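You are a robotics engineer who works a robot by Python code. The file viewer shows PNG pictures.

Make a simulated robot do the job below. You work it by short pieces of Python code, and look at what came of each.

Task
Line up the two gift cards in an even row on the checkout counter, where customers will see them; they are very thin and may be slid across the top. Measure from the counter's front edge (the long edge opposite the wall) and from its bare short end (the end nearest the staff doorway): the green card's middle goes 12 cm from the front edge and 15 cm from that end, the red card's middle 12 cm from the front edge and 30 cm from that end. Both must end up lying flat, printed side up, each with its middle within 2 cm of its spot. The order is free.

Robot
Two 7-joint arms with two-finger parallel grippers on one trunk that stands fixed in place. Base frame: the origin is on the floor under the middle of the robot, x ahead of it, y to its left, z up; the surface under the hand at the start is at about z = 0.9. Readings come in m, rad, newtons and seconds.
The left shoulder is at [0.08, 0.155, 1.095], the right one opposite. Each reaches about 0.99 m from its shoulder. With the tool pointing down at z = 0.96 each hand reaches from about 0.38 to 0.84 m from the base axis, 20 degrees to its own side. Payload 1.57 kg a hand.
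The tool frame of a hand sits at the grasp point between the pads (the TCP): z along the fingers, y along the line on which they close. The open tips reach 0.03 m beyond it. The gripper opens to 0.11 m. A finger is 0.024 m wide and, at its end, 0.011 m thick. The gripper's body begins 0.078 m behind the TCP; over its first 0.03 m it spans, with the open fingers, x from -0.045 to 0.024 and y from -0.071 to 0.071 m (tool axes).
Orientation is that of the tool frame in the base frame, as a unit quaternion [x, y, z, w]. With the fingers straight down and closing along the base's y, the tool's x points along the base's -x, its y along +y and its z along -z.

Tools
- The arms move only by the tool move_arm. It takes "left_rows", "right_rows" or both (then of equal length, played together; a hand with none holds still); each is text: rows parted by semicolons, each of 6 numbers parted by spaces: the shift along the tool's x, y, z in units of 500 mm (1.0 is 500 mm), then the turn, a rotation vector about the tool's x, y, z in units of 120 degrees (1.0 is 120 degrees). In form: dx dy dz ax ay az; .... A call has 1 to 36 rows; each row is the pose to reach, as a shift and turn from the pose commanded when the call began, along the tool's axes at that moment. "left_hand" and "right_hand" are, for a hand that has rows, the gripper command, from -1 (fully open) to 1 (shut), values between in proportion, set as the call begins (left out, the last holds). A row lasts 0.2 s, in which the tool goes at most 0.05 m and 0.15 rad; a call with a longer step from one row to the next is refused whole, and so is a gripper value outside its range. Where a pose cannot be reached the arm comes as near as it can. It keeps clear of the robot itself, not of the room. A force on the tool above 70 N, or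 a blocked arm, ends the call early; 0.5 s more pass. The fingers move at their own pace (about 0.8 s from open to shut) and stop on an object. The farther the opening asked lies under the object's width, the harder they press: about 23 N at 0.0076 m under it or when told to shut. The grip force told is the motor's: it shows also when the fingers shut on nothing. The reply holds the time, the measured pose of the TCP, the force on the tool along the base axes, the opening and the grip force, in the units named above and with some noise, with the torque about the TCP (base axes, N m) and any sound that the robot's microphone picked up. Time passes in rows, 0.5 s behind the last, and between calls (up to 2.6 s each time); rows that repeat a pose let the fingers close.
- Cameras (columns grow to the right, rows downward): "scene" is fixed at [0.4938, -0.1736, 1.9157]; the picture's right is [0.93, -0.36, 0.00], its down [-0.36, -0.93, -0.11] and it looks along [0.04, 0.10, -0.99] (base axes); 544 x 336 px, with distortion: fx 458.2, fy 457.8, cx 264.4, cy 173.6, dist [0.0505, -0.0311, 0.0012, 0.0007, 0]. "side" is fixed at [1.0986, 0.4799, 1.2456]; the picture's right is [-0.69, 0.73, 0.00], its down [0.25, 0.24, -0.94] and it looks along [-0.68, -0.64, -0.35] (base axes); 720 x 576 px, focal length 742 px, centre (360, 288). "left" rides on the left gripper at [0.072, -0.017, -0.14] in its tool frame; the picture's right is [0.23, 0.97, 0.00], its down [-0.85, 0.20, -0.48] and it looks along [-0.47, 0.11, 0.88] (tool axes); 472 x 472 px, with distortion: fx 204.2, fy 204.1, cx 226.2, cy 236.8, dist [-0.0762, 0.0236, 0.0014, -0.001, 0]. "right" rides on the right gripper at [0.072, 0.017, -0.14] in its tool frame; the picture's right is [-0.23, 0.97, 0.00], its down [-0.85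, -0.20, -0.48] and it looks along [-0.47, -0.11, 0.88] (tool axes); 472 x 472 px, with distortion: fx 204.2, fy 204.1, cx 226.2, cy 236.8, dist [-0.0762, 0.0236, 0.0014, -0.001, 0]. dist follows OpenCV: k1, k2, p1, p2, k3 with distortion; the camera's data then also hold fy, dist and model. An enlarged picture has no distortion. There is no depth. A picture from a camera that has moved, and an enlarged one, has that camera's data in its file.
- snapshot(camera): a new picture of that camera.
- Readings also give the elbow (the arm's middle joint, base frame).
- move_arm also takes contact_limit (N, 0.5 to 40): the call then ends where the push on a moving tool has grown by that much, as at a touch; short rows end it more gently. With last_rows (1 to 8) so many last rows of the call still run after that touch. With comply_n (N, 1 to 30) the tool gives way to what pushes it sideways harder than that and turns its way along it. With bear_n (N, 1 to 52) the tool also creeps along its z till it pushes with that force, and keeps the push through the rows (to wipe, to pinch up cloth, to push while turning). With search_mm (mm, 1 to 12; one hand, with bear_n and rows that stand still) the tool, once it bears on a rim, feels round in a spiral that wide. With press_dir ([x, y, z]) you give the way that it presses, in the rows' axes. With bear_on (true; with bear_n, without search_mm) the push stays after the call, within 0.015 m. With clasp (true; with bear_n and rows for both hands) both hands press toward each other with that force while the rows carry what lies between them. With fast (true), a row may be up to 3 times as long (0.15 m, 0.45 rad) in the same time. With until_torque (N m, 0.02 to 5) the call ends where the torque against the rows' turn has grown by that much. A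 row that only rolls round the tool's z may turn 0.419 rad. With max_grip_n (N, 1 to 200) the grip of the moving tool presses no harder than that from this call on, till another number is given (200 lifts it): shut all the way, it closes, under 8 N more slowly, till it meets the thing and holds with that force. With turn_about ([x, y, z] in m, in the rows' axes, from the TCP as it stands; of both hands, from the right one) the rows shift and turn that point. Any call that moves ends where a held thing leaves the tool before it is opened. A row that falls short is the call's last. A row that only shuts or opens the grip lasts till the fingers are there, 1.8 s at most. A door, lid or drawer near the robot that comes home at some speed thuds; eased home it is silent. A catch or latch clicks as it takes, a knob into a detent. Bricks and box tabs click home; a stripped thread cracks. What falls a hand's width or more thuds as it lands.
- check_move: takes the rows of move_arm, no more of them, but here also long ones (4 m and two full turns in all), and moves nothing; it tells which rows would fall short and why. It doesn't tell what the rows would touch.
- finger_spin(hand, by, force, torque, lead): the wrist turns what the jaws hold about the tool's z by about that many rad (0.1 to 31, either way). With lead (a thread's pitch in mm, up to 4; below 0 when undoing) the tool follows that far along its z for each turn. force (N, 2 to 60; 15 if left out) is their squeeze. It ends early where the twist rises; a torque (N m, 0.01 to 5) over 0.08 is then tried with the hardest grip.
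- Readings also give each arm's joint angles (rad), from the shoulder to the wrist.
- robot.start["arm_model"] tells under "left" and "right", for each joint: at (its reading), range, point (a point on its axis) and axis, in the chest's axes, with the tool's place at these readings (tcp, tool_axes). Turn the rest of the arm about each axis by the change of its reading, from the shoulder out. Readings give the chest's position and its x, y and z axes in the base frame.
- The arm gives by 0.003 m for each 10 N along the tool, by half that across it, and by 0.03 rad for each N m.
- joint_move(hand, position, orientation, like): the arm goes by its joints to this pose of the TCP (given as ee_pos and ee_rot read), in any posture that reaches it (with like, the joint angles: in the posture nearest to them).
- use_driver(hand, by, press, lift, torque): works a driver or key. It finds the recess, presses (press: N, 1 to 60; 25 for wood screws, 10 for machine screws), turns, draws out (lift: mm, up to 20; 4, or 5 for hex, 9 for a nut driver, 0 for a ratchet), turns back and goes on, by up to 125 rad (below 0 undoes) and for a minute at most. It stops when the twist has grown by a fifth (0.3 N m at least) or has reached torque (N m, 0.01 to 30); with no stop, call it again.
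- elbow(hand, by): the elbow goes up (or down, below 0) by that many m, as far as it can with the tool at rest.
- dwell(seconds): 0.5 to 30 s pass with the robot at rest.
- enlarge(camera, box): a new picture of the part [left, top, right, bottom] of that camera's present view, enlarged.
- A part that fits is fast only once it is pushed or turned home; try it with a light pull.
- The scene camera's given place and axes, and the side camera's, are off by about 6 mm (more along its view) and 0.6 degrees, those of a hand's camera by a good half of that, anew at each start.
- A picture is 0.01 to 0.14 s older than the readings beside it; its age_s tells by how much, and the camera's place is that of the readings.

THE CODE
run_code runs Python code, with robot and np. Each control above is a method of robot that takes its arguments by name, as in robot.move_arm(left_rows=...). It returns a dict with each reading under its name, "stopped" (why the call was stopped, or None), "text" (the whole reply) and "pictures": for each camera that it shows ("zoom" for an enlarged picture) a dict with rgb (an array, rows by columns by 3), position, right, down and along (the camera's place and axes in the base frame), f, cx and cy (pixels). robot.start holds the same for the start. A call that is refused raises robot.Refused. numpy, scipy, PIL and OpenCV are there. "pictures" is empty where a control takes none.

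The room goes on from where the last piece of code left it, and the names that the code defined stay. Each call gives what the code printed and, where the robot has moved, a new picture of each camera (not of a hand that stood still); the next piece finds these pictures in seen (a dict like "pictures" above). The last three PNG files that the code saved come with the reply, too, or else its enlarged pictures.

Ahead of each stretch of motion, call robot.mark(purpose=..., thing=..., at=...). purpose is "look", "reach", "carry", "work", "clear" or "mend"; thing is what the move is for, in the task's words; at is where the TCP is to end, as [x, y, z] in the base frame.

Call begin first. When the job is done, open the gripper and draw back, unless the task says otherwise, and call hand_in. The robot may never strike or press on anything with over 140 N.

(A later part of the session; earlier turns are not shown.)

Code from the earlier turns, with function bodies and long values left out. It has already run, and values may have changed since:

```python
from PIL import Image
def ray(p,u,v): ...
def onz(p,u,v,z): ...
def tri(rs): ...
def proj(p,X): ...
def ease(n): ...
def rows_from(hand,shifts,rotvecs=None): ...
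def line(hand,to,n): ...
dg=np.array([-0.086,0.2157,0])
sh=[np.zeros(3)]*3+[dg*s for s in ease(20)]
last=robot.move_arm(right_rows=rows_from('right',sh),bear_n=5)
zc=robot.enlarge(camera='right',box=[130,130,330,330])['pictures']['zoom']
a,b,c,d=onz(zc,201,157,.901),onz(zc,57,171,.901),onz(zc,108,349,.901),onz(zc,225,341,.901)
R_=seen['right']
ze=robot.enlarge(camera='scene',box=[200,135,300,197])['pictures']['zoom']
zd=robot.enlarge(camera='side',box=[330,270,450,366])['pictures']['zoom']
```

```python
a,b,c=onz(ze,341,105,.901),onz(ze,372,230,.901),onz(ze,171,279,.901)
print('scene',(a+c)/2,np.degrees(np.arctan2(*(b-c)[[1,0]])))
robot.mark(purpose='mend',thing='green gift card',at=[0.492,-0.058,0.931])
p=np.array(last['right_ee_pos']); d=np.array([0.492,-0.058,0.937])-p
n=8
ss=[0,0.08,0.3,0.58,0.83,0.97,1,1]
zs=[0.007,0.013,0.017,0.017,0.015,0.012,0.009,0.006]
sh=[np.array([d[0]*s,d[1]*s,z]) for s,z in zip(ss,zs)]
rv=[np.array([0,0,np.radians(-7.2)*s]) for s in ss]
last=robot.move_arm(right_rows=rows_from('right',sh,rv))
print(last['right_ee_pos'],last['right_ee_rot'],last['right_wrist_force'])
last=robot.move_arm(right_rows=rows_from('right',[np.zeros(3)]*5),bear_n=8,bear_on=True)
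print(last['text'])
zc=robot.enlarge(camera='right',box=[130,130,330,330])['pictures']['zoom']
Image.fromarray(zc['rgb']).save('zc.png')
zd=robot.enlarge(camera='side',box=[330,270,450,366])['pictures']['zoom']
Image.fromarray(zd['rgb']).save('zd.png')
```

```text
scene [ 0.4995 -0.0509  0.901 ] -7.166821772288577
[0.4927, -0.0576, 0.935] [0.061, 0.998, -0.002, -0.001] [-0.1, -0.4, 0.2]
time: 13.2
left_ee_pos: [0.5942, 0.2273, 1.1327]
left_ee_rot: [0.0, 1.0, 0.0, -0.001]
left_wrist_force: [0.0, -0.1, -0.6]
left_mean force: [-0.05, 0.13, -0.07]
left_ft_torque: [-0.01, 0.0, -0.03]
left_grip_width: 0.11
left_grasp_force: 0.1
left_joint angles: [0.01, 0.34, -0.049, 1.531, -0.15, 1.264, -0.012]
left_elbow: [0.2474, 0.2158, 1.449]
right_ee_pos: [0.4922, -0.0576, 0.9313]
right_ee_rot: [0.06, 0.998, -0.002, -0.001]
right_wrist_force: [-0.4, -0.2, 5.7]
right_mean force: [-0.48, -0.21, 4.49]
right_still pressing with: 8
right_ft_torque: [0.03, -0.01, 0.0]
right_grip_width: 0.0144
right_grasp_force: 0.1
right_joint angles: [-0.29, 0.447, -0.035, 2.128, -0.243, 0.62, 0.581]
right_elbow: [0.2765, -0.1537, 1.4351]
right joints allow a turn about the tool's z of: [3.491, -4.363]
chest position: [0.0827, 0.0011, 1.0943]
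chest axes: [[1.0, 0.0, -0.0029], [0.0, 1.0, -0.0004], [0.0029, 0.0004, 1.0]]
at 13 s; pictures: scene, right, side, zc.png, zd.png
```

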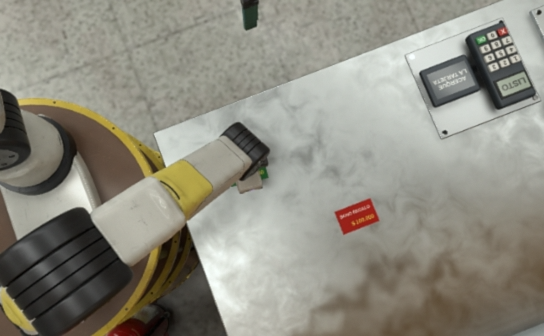

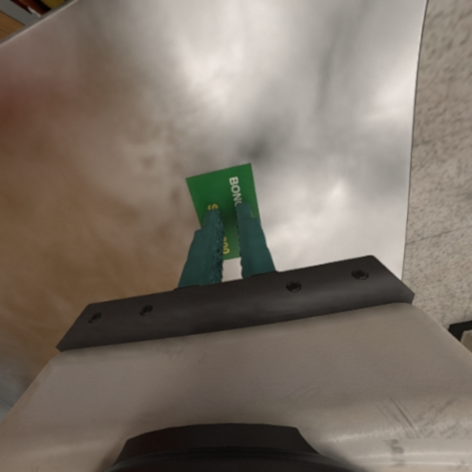

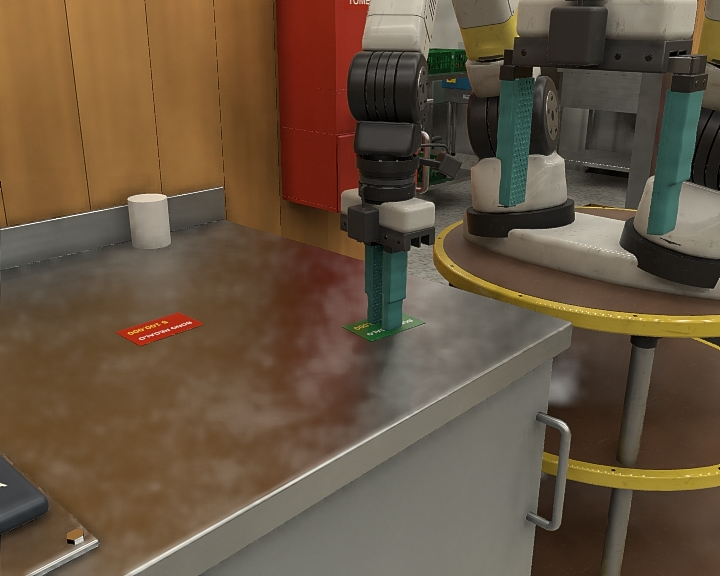

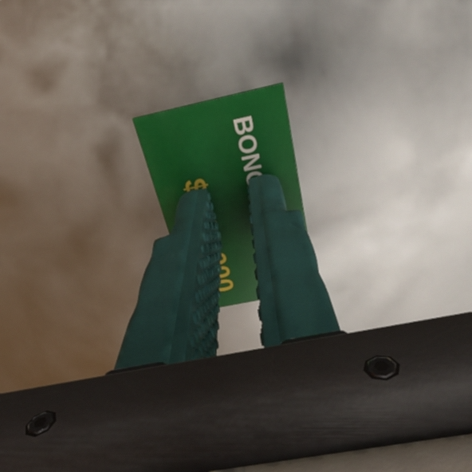

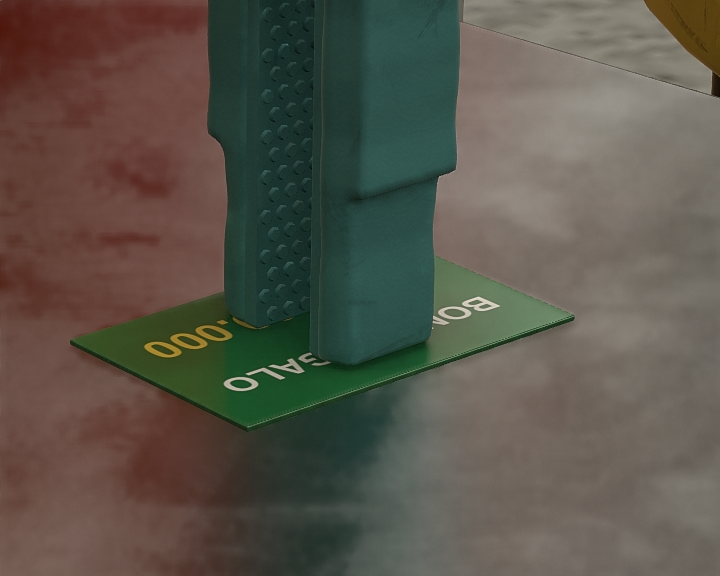

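```python
dg=np.array([-0.0165,0.0385,0])
robot.mark(purpose='carry',thing='green gift card',at=list(np.array(last['right_ee_pos'])+dg))
e=[0]+list(ease(9))
last=robot.move_arm(right_rows=rows_from('right',[dg*s for s in e],[np.array([0,0,np.radians(7.1)*s]) for s in e]),bear_n=8)
print(last['text'])
zc=robot.enlarge(camera='right',box=[130,130,330,330])['pictures']['zoom']
Image.fromarray(zc['rgb']).save('zc.png')
zd=robot.enlarge(camera='side',box=[360,270,480,366])['pictures']['zoom']
Image.fromarray(zd['rgb']).save('zd.png')
```

```text
time: 15.6
left_ee_pos: [0.5942, 0.2272, 1.1328]
left_ee_rot: [0.0, 1.0, 0.0, -0.001]
left_wrist_force: [0.5, -0.5, -0.3]
left_ft_torque: [0.03, -0.02, 0.02]
left_grip_width: 0.11
left_grasp_force: 0.1
left_joint angles: [0.01, 0.34, -0.049, 1.531, -0.15, 1.264, -0.012]
left_elbow: [0.2474, 0.2158, 1.449]
right_ee_pos: [0.4764, -0.0193, 0.9311]
right_ee_rot: [0.001, 1.0, -0.004, 0.001]
right_wrist_force: [0.9, -2.7, 6.9]
right_ft_torque: [-0.01, -0.03, 0.0]
right_grip_width: 0.014
right_grasp_force: 0.0
right_joint angles: [-0.361, 0.454, -0.003, 2.143, -0.269, 0.614, 0.586]
right_elbow: [0.2747, -0.1371, 1.4386]
right joints allow a turn about the tool's z of: [3.316, -4.363]
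chest position: [0.0828, 0.0011, 1.0943]
chest axes: [[1.0, 0.0, -0.003], [0.0, 1.0, -0.0003], [0.003, 0.0003, 1.0]]
at 16 s; pictures: scene, right, side, zc.png, zd.png
```

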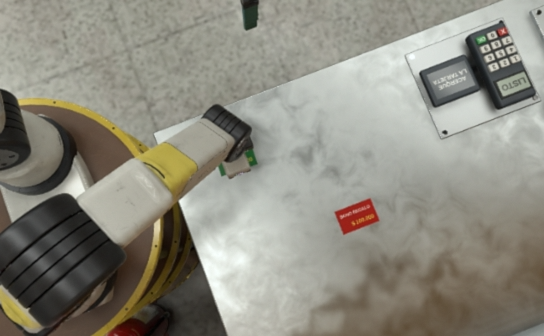

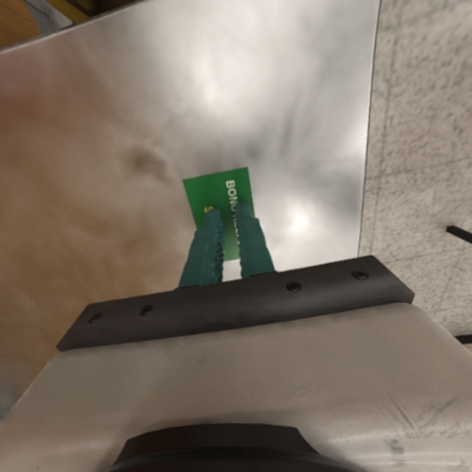

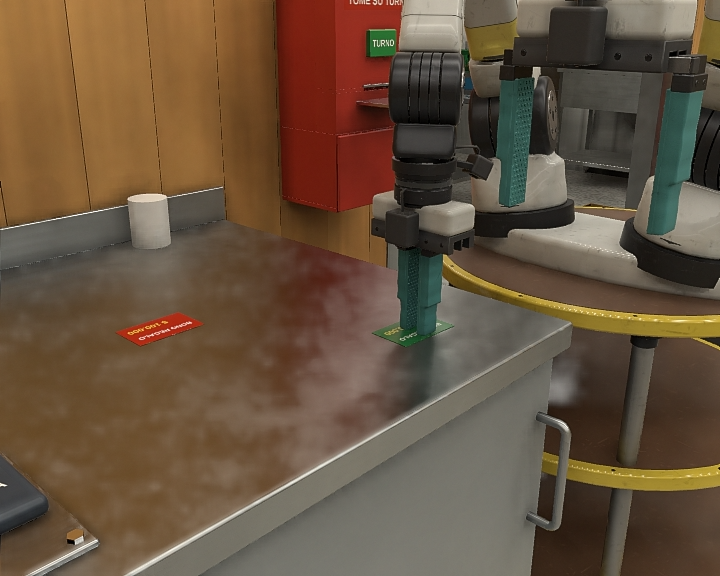

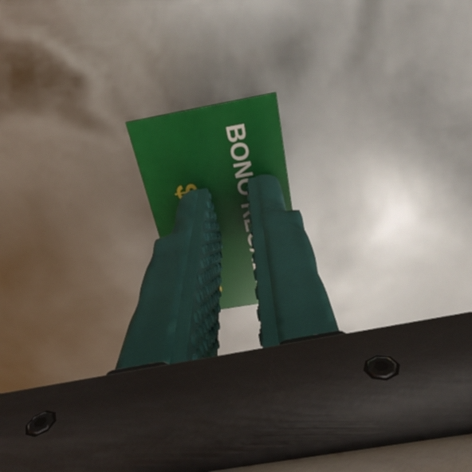

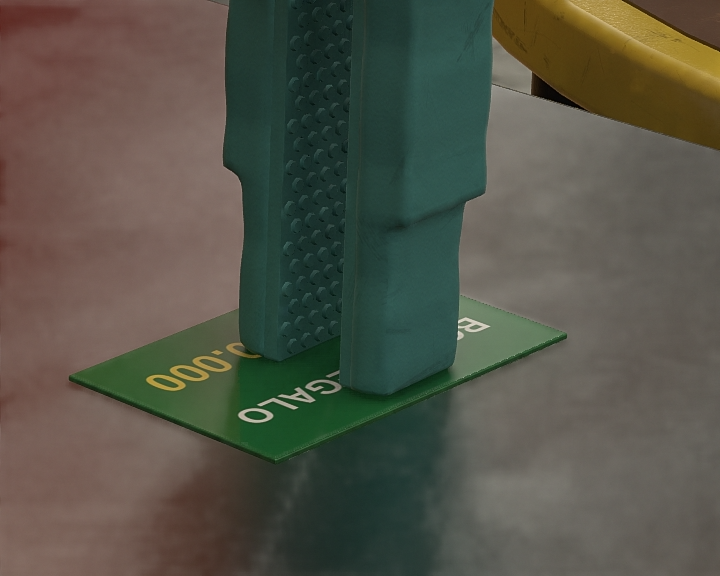

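```python
def cardpose(p,uva,uvb,z=0.9015):
    a,b=onz(p,*uva,z),onz(p,*uvb,z)
    u=(a-b)/np.linalg.norm(a-b); l=np.array([u[1],-u[0],0])
    return (a+b)/2+l*0.0428,np.degrees(np.arctan2(l[1],l[0])),np.linalg.norm(a-b)
print(cardpose(zc,(276,92),(126,121)))
for uv in [(379,0),(360,252),(0,49),(135,3)]: print(onz(seen['right'],*uv,0.9))
a,b,c=onz(zd,568,334,.901),onz(zd,275,459,.901),onz(zd,68,376,.901)
print((a+c)/2,np.degrees(np.arctan2(*(b-a)[[1,0]])))
```

```text
(array([ 0.4783, -0.0214,  0.9015]), np.float64(-2.6240072809945656), np.float64(0.054591013247046405))
[0.3578 0.1038 0.9   ]
[0.5448 0.1059 0.9   ]
[ 0.3243 -0.1366  0.9   ]
[ 0.3244 -0.0407  0.9   ]
[ 0.4779 -0.0197  0.901 ] -2.912075139907318
at 16 s; pictures: none, as the robot has not moved
```

```python
robot.mark(purpose='reach',thing='red gift card',at=[0.6825,-0.242,0.931])
p=np.array(last['right_ee_pos']); d=np.array([0.6825,-0.242,0.937])-p
ss=[0]+list(ease(12))+[1,1]
zs=[0.010,0.021,0.030,0.036,0.040,0.042,0.042,0.040,0.036,0.031,0.026,0.020,0.015,0.010,0.006]
sh=[np.array([d[0]*s,d[1]*s,z]) for s,z in zip(ss,zs)]
last=robot.move_arm(right_rows=rows_from('right',sh))
print(last['right_ee_pos'],last['right_ee_rot'],last['right_wrist_force'],last['stopped'])
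last=robot.move_arm(right_rows=rows_from('right',[np.zeros(3)]*5),bear_n=9,bear_on=True)
print(last['text'])
zc=robot.enlarge(camera='right',box=[130,130,330,330])['pictures']['zoom']
Image.fromarray(zc['rgb']).save('zc.png')
ze=robot.enlarge(camera='scene',box=[140,80,330,197])['pictures']['zoom']
Image.fromarray(ze['rgb']).save('ze.png')
```

```text
[0.6822, -0.2419, 0.9325] [0.001, 1.0, -0.001, 0.0] [0.3, 0.9, 0.5] None
time: 20.2
left_ee_pos: [0.5943, 0.2269, 1.1328]
left_ee_rot: [0.0, 1.0, 0.0, -0.001]
left_wrist_force: [0.7, 0.0, -0.3]
left_mean force: [-0.11, -0.1, -0.22]
left_ft_torque: [0.01, 0.0, 0.01]
left_grip_width: 0.11
left_grasp_force: 0.0
left_joint angles: [0.01, 0.339, -0.049, 1.532, -0.15, 1.264, -0.012]
left_elbow: [0.2488, 0.2179, 1.4473]
right_ee_pos: [0.6822, -0.2418, 0.932]
right_ee_rot: [0.001, 1.0, -0.002, 0.002]
right_wrist_force: [0.8, 0.0, 8.1]
right_mean force: [0.1, 0.04, 7.7]
right_still pressing with: 9
right_ft_torque: [0.04, 0.02, -0.02]
right_grip_width: 0.0145
right_grasp_force: 0.0
right_joint angles: [0.108, 0.747, -0.019, 1.435, -0.183, 0.942, -0.014]
right_elbow: [0.3738, -0.2333, 1.3497]
right joints allow a turn about the tool's z of: [3.84, -3.491]
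chest position: [0.0832, 0.0008, 1.0942]
chest axes: [[1.0, 0.0, -0.0033], [0.0, 1.0, -0.0001], [0.0033, 0.0001, 1.0]]
at 20 s; pictures: scene, right, side, zc.png, ze.png
```

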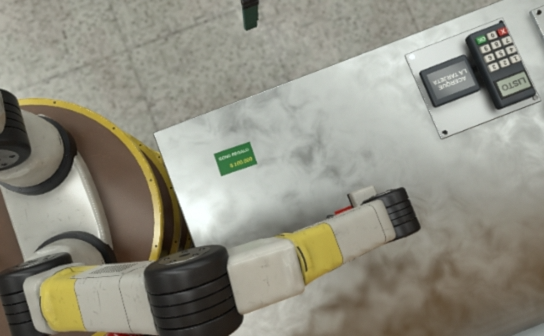

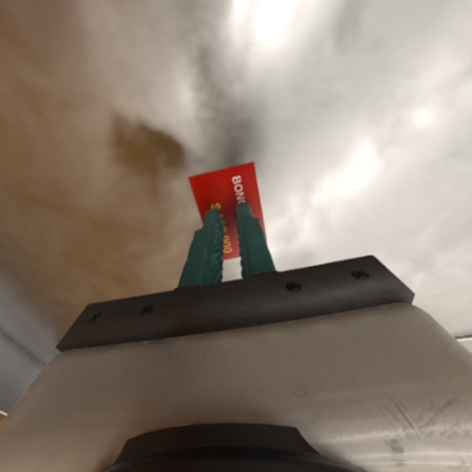

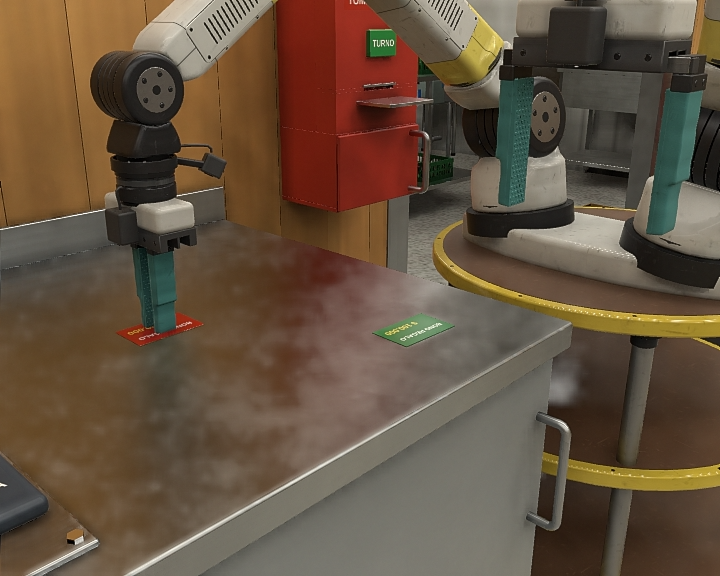

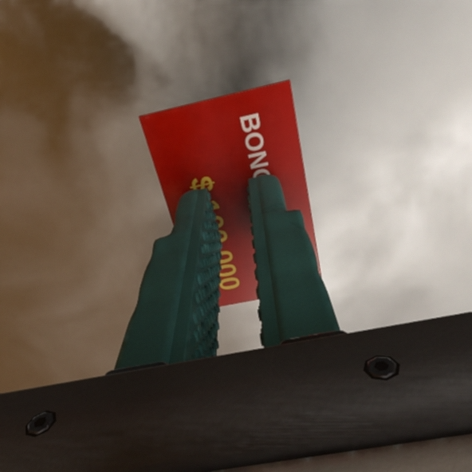

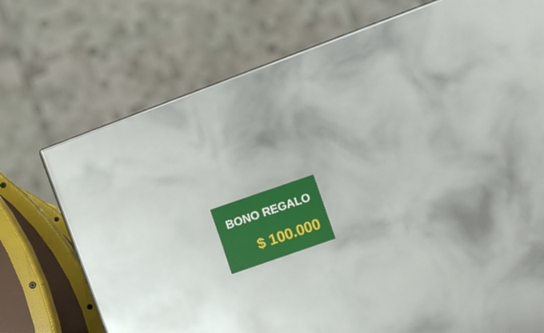

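```python
G=np.array([onz(ze,*uv,.901) for uv in [(210,210),(314,175),(335,239),(232,274)]])
print('green',G.mean(0),'corner',onz(ze,39,150,.9),'edge',onz(ze,434,0,.9))
print(cardpose(zc,(290,80),(139,117)))
dr=np.array([-0.055,0.217,0])
robot.mark(purpose='carry',thing='red gift card',at=list(np.array(last['right_ee_pos'])+dr))
def trap(n,k=4):
    v=np.minimum(np.minimum(np.arange(1,n+1),np.arange(n,0,-1)),k).astype(float)
    return np.cumsum(v)/v.sum()
last=robot.move_arm(right_rows=rows_from('right',[dr*0.7*s for s in [0]+list(trap(21))]),bear_n=9,bear_on=True)
print(last['text'])
zc=robot.enlarge(camera='right',box=[130,130,330,330])['pictures']['zoom']
Image.fromarray(zc['rgb']).save('zc.png')
```

```text
green [ 0.4846 -0.0168  0.901 ] corner [0.3327 0.1052 0.9   ] edge [0.669  0.1073 0.9   ]
(array([ 0.681 , -0.2362,  0.9015]), np.float64(0.09782154245478611), np.float64(0.05496026237454246))
time: 25.0
left_ee_pos: [0.5942, 0.2271, 1.1328]
left_ee_rot: [0.0, 1.0, 0.0, -0.001]
left_wrist_force: [0.8, 0.5, -0.9]
left_ft_torque: [-0.03, 0.03, 0.0]
left_grip_width: 0.11
left_grasp_force: 0.0
left_joint angles: [0.01, 0.339, -0.049, 1.532, -0.15, 1.264, -0.012]
left_elbow: [0.2488, 0.2179, 1.4473]
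right_ee_pos: [0.6427, -0.0908, 0.9315]
right_ee_rot: [0.0, 1.0, -0.003, 0.0]
right_wrist_force: [1.0, -2.8, 8.8]
right_still pressing with: 9
right_ft_torque: [-0.05, -0.02, 0.01]
right_grip_width: 0.0141
right_grasp_force: 0.0
right_joint angles: [-0.157, 0.698, -0.028, 1.613, -0.194, 0.859, 0.267]
right_elbow: [0.3585, -0.1555, 1.3736]
right joints allow a turn about the tool's z of: [3.665, -3.84]
chest position: [0.0831, 0.0009, 1.0942]
chest axes: [[1.0, 0.0, -0.0032], [0.0, 1.0, -0.0002], [0.0032, 0.0002, 1.0]]
at 25 s; pictures: scene, right, side, zc.png
```

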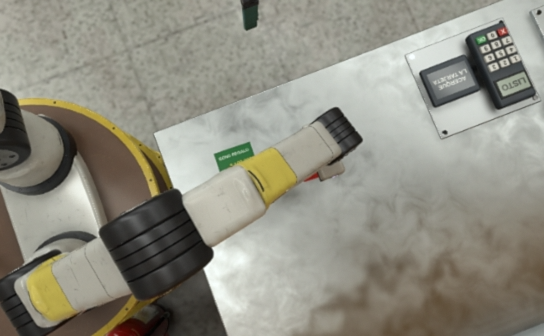

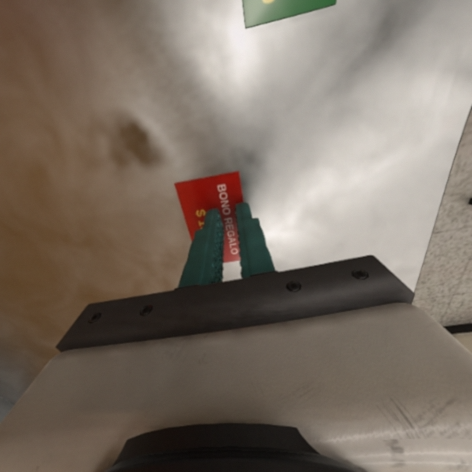

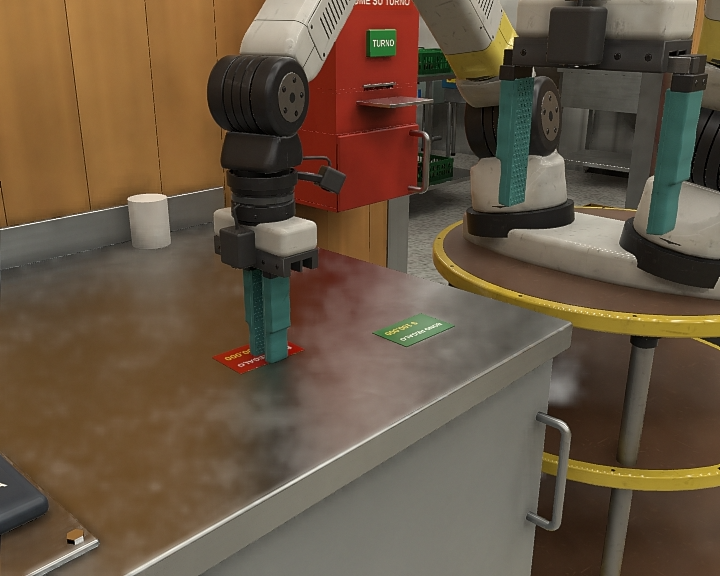

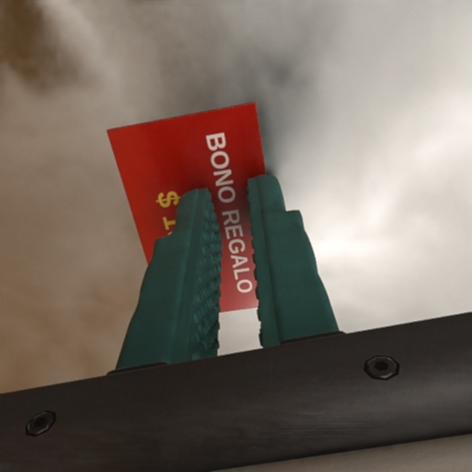

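```python
c,ang,w=cardpose(zc,(256,102),(107,130))
print(c,ang,w)
dr=(np.array([0.6265,-0.018,c[2]])-c)/0.915
print(dr)
robot.mark(purpose='carry',thing='red gift card',at=list(np.array(last['right_ee_pos'])+dr))
e=trap(14)
last=robot.move_arm(right_rows=rows_from('right',[dr*s for s in e],[np.array([0,0,np.radians(-ang+1)*s]) for s in e]),bear_n=9)
print(last['text'])
zc=robot.enlarge(camera='right',box=[130,130,330,330])['pictures']['zoom']
Image.fromarray(zc['rgb']).save('zc.png')
zd=robot.enlarge(camera='side',box=[240,260,480,452])['pictures']['zoom']
Image.fromarray(zd['rgb']).save('zd.png')
```

```text
[ 0.6461 -0.0998  0.9015] -2.832496230849249 0.05506139387230513
[-0.0214  0.0894  0.    ]
time: 28.1
left_ee_pos: [0.5942, 0.2272, 1.1328]
left_ee_rot: [0.0, 1.0, 0.0, -0.001]
left_wrist_force: [0.4, -0.1, -0.5]
left_ft_torque: [-0.04, 0.0, 0.0]
left_grip_width: 0.11
left_grasp_force: 0.0
left_joint angles: [0.01, 0.339, -0.049, 1.532, -0.15, 1.264, -0.012]
left_elbow: [0.2473, 0.2151, 1.4463]
right_ee_pos: [0.6212, -0.0012, 0.9309]
right_ee_rot: [-0.032, 0.999, -0.005, 0.0]
right_wrist_force: [1.2, -3.4, 9.9]
right_ft_torque: [-0.11, -0.02, 0.03]
right_grip_width: 0.0141
right_grasp_force: 0.0
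right_joint angles: [-0.309, 0.717, -0.01, 1.625, -0.204, 0.855, 0.377]
right_elbow: [0.3501, -0.1132, 1.3762]
right joints allow a turn about the tool's z of: [3.491, -4.014]
chest position: [0.083, 0.0011, 1.0942]
chest axes: [[1.0, 0.0, -0.0031], [0.0, 1.0, -0.0004], [0.0031, 0.0004, 1.0]]
at 28 s; pictures: scene, right, side, zc.png, zd.png
```

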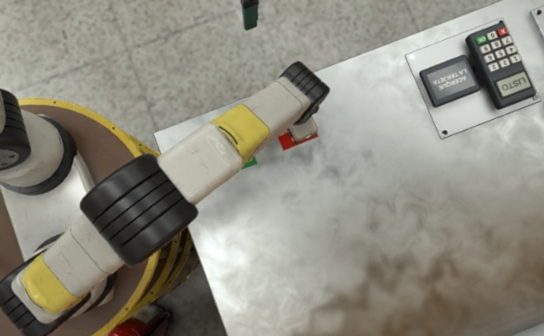

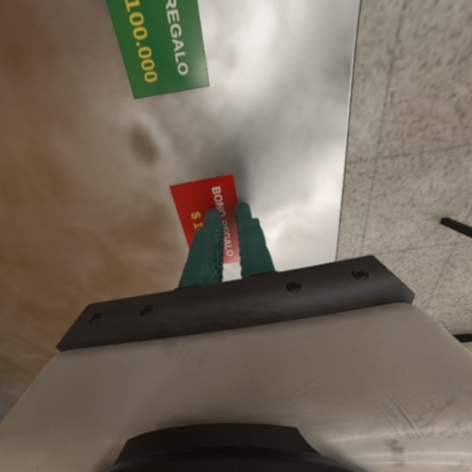

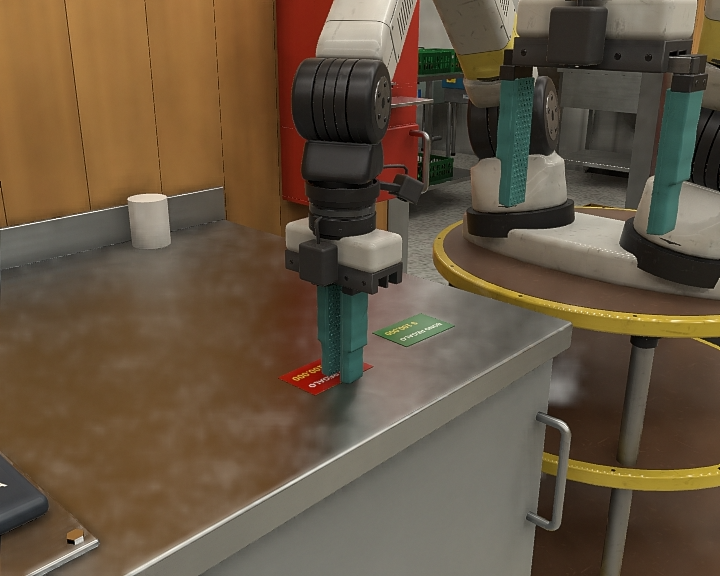

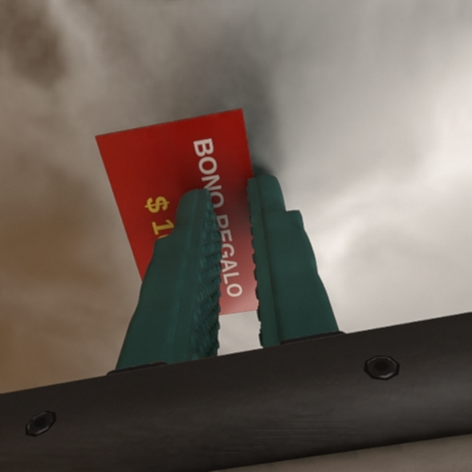

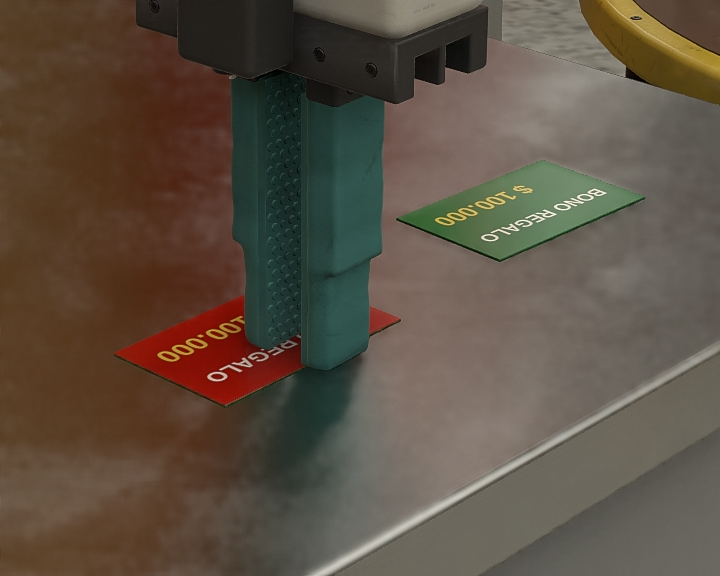

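```python
c,ang,w=cardpose(zc,(242,108),(95,137))
print(c,ang,w)
if np.linalg.norm(c[:2]-[0.6265,-0.016])<0.007:
    robot.mark(purpose='clear',thing='red gift card',at=[0.57,-0.21,1.10])
    last=robot.move_arm(right_rows=rows_from('right',[np.array([0,0,z]) for z in (0.008,0.022)]))
    last=robot.move_arm(right_rows=line('right',(0.57,-0.21,1.10),10),right_hand=-1)
    print(last['text'])
    ze=robot.enlarge(camera='scene',box=[140,70,350,200])['pictures']['zoom']
    Image.fromarray(ze['rgb']).save('ze.png')
    zd=robot.enlarge(camera='side',box=[240,260,480,452])['pictures']['zoom']
    Image.fromarray(zd['rgb']).save('zd.png')
```

```text
[ 0.6266 -0.0156  0.9015] 1.4560357052634834 0.05498356145495698
time: 31.3
left_ee_pos: [0.5919, 0.2253, 1.1335]
left_ee_rot: [0.0, 1.0, 0.0, -0.001]
left_wrist_force: [-0.7, 0.1, -0.1]
left_ft_torque: [-0.02, 0.03, -0.01]
left_grip_width: 0.11
left_grasp_force: 0.0
left_joint angles: [0.01, 0.339, -0.049, 1.532, -0.15, 1.264, -0.012]
left_elbow: [0.2475, 0.2166, 1.4485]
right_ee_pos: [0.5689, -0.2077, 1.0994]
right_ee_rot: [-0.032, 0.999, 0.0, 0.0]
right_wrist_force: [0.4, 0.0, -0.3]
right_ft_torque: [-0.02, 0.0, -0.01]
right_grip_width: 0.1101
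right_grasp_force: 0.0
right_joint angles: [-0.01, 0.298, -0.049, 1.696, -0.159, 1.141, -0.035]
right_elbow: [0.2322, -0.2123, 1.4535]
right joints allow a turn about the tool's z of: [4.189, -3.142]
chest position: [0.0832, 0.0, 1.0936]
chest axes: [[1.0, 0.0, -0.0032], [0.0, 1.0, 0.0], [0.0032, 0.0, 1.0]]
at 31 s; pictures: scene, right, side, ze.png, zd.png
```

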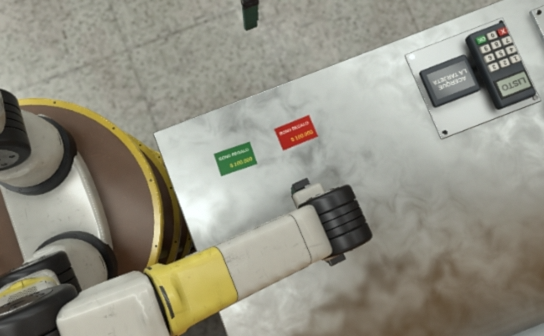

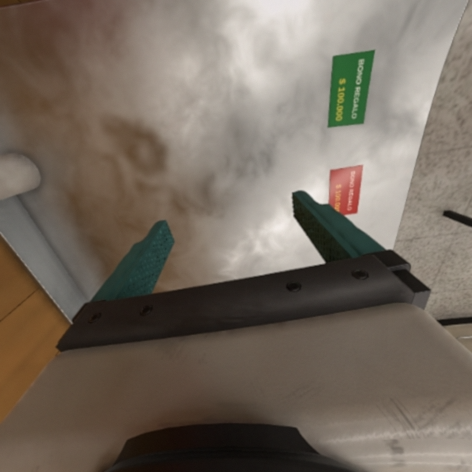

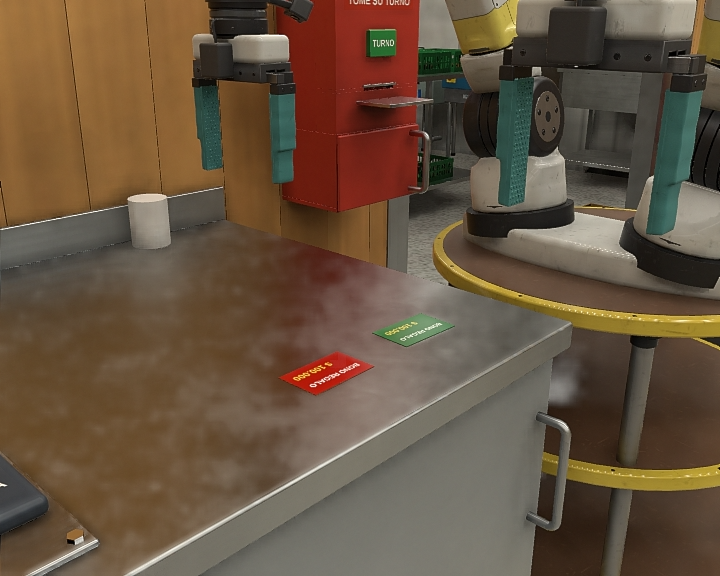

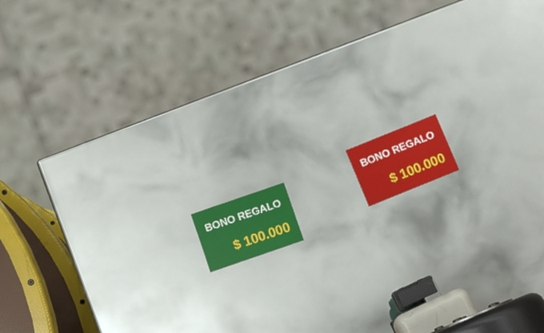

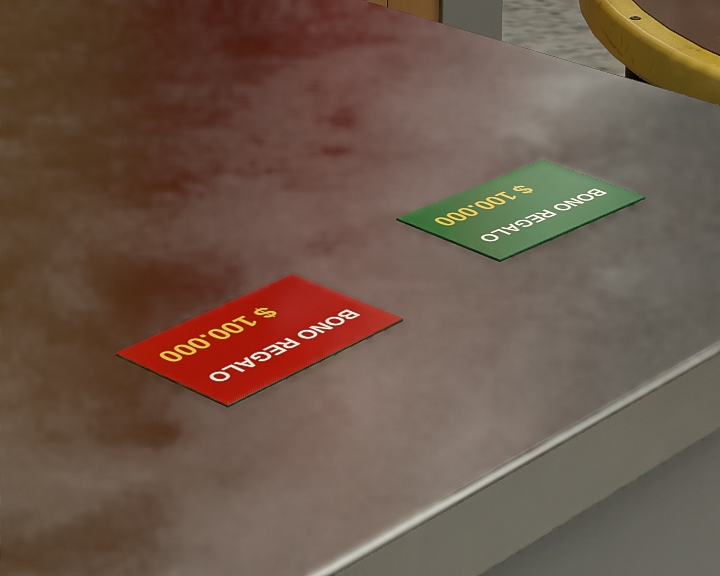

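```python
C=onz(ze,36,160,.9);E=onz(ze,459,0,.9);u=(E-C)/np.linalg.norm(E-C);v=np.array([u[1],-u[0],0])
for n,q in (('green',[(191,214),(284,182),(303,240),(211,272)]),('red',[(346,150),(436,114),(459,170),(369,207)])):
    m=np.mean([onz(ze,*uv,.901) for uv in q],0)-C
    print(n,'from end',round(m@u,4),'from front',round(m@v,4))
```

```text
green from end 0.152 from front 0.1228
red from end 0.3001 from front 0.1168
at 31 s; pictures: none, as the robot has not moved
```

Request:
hand_in()

```text
Handed in.
```

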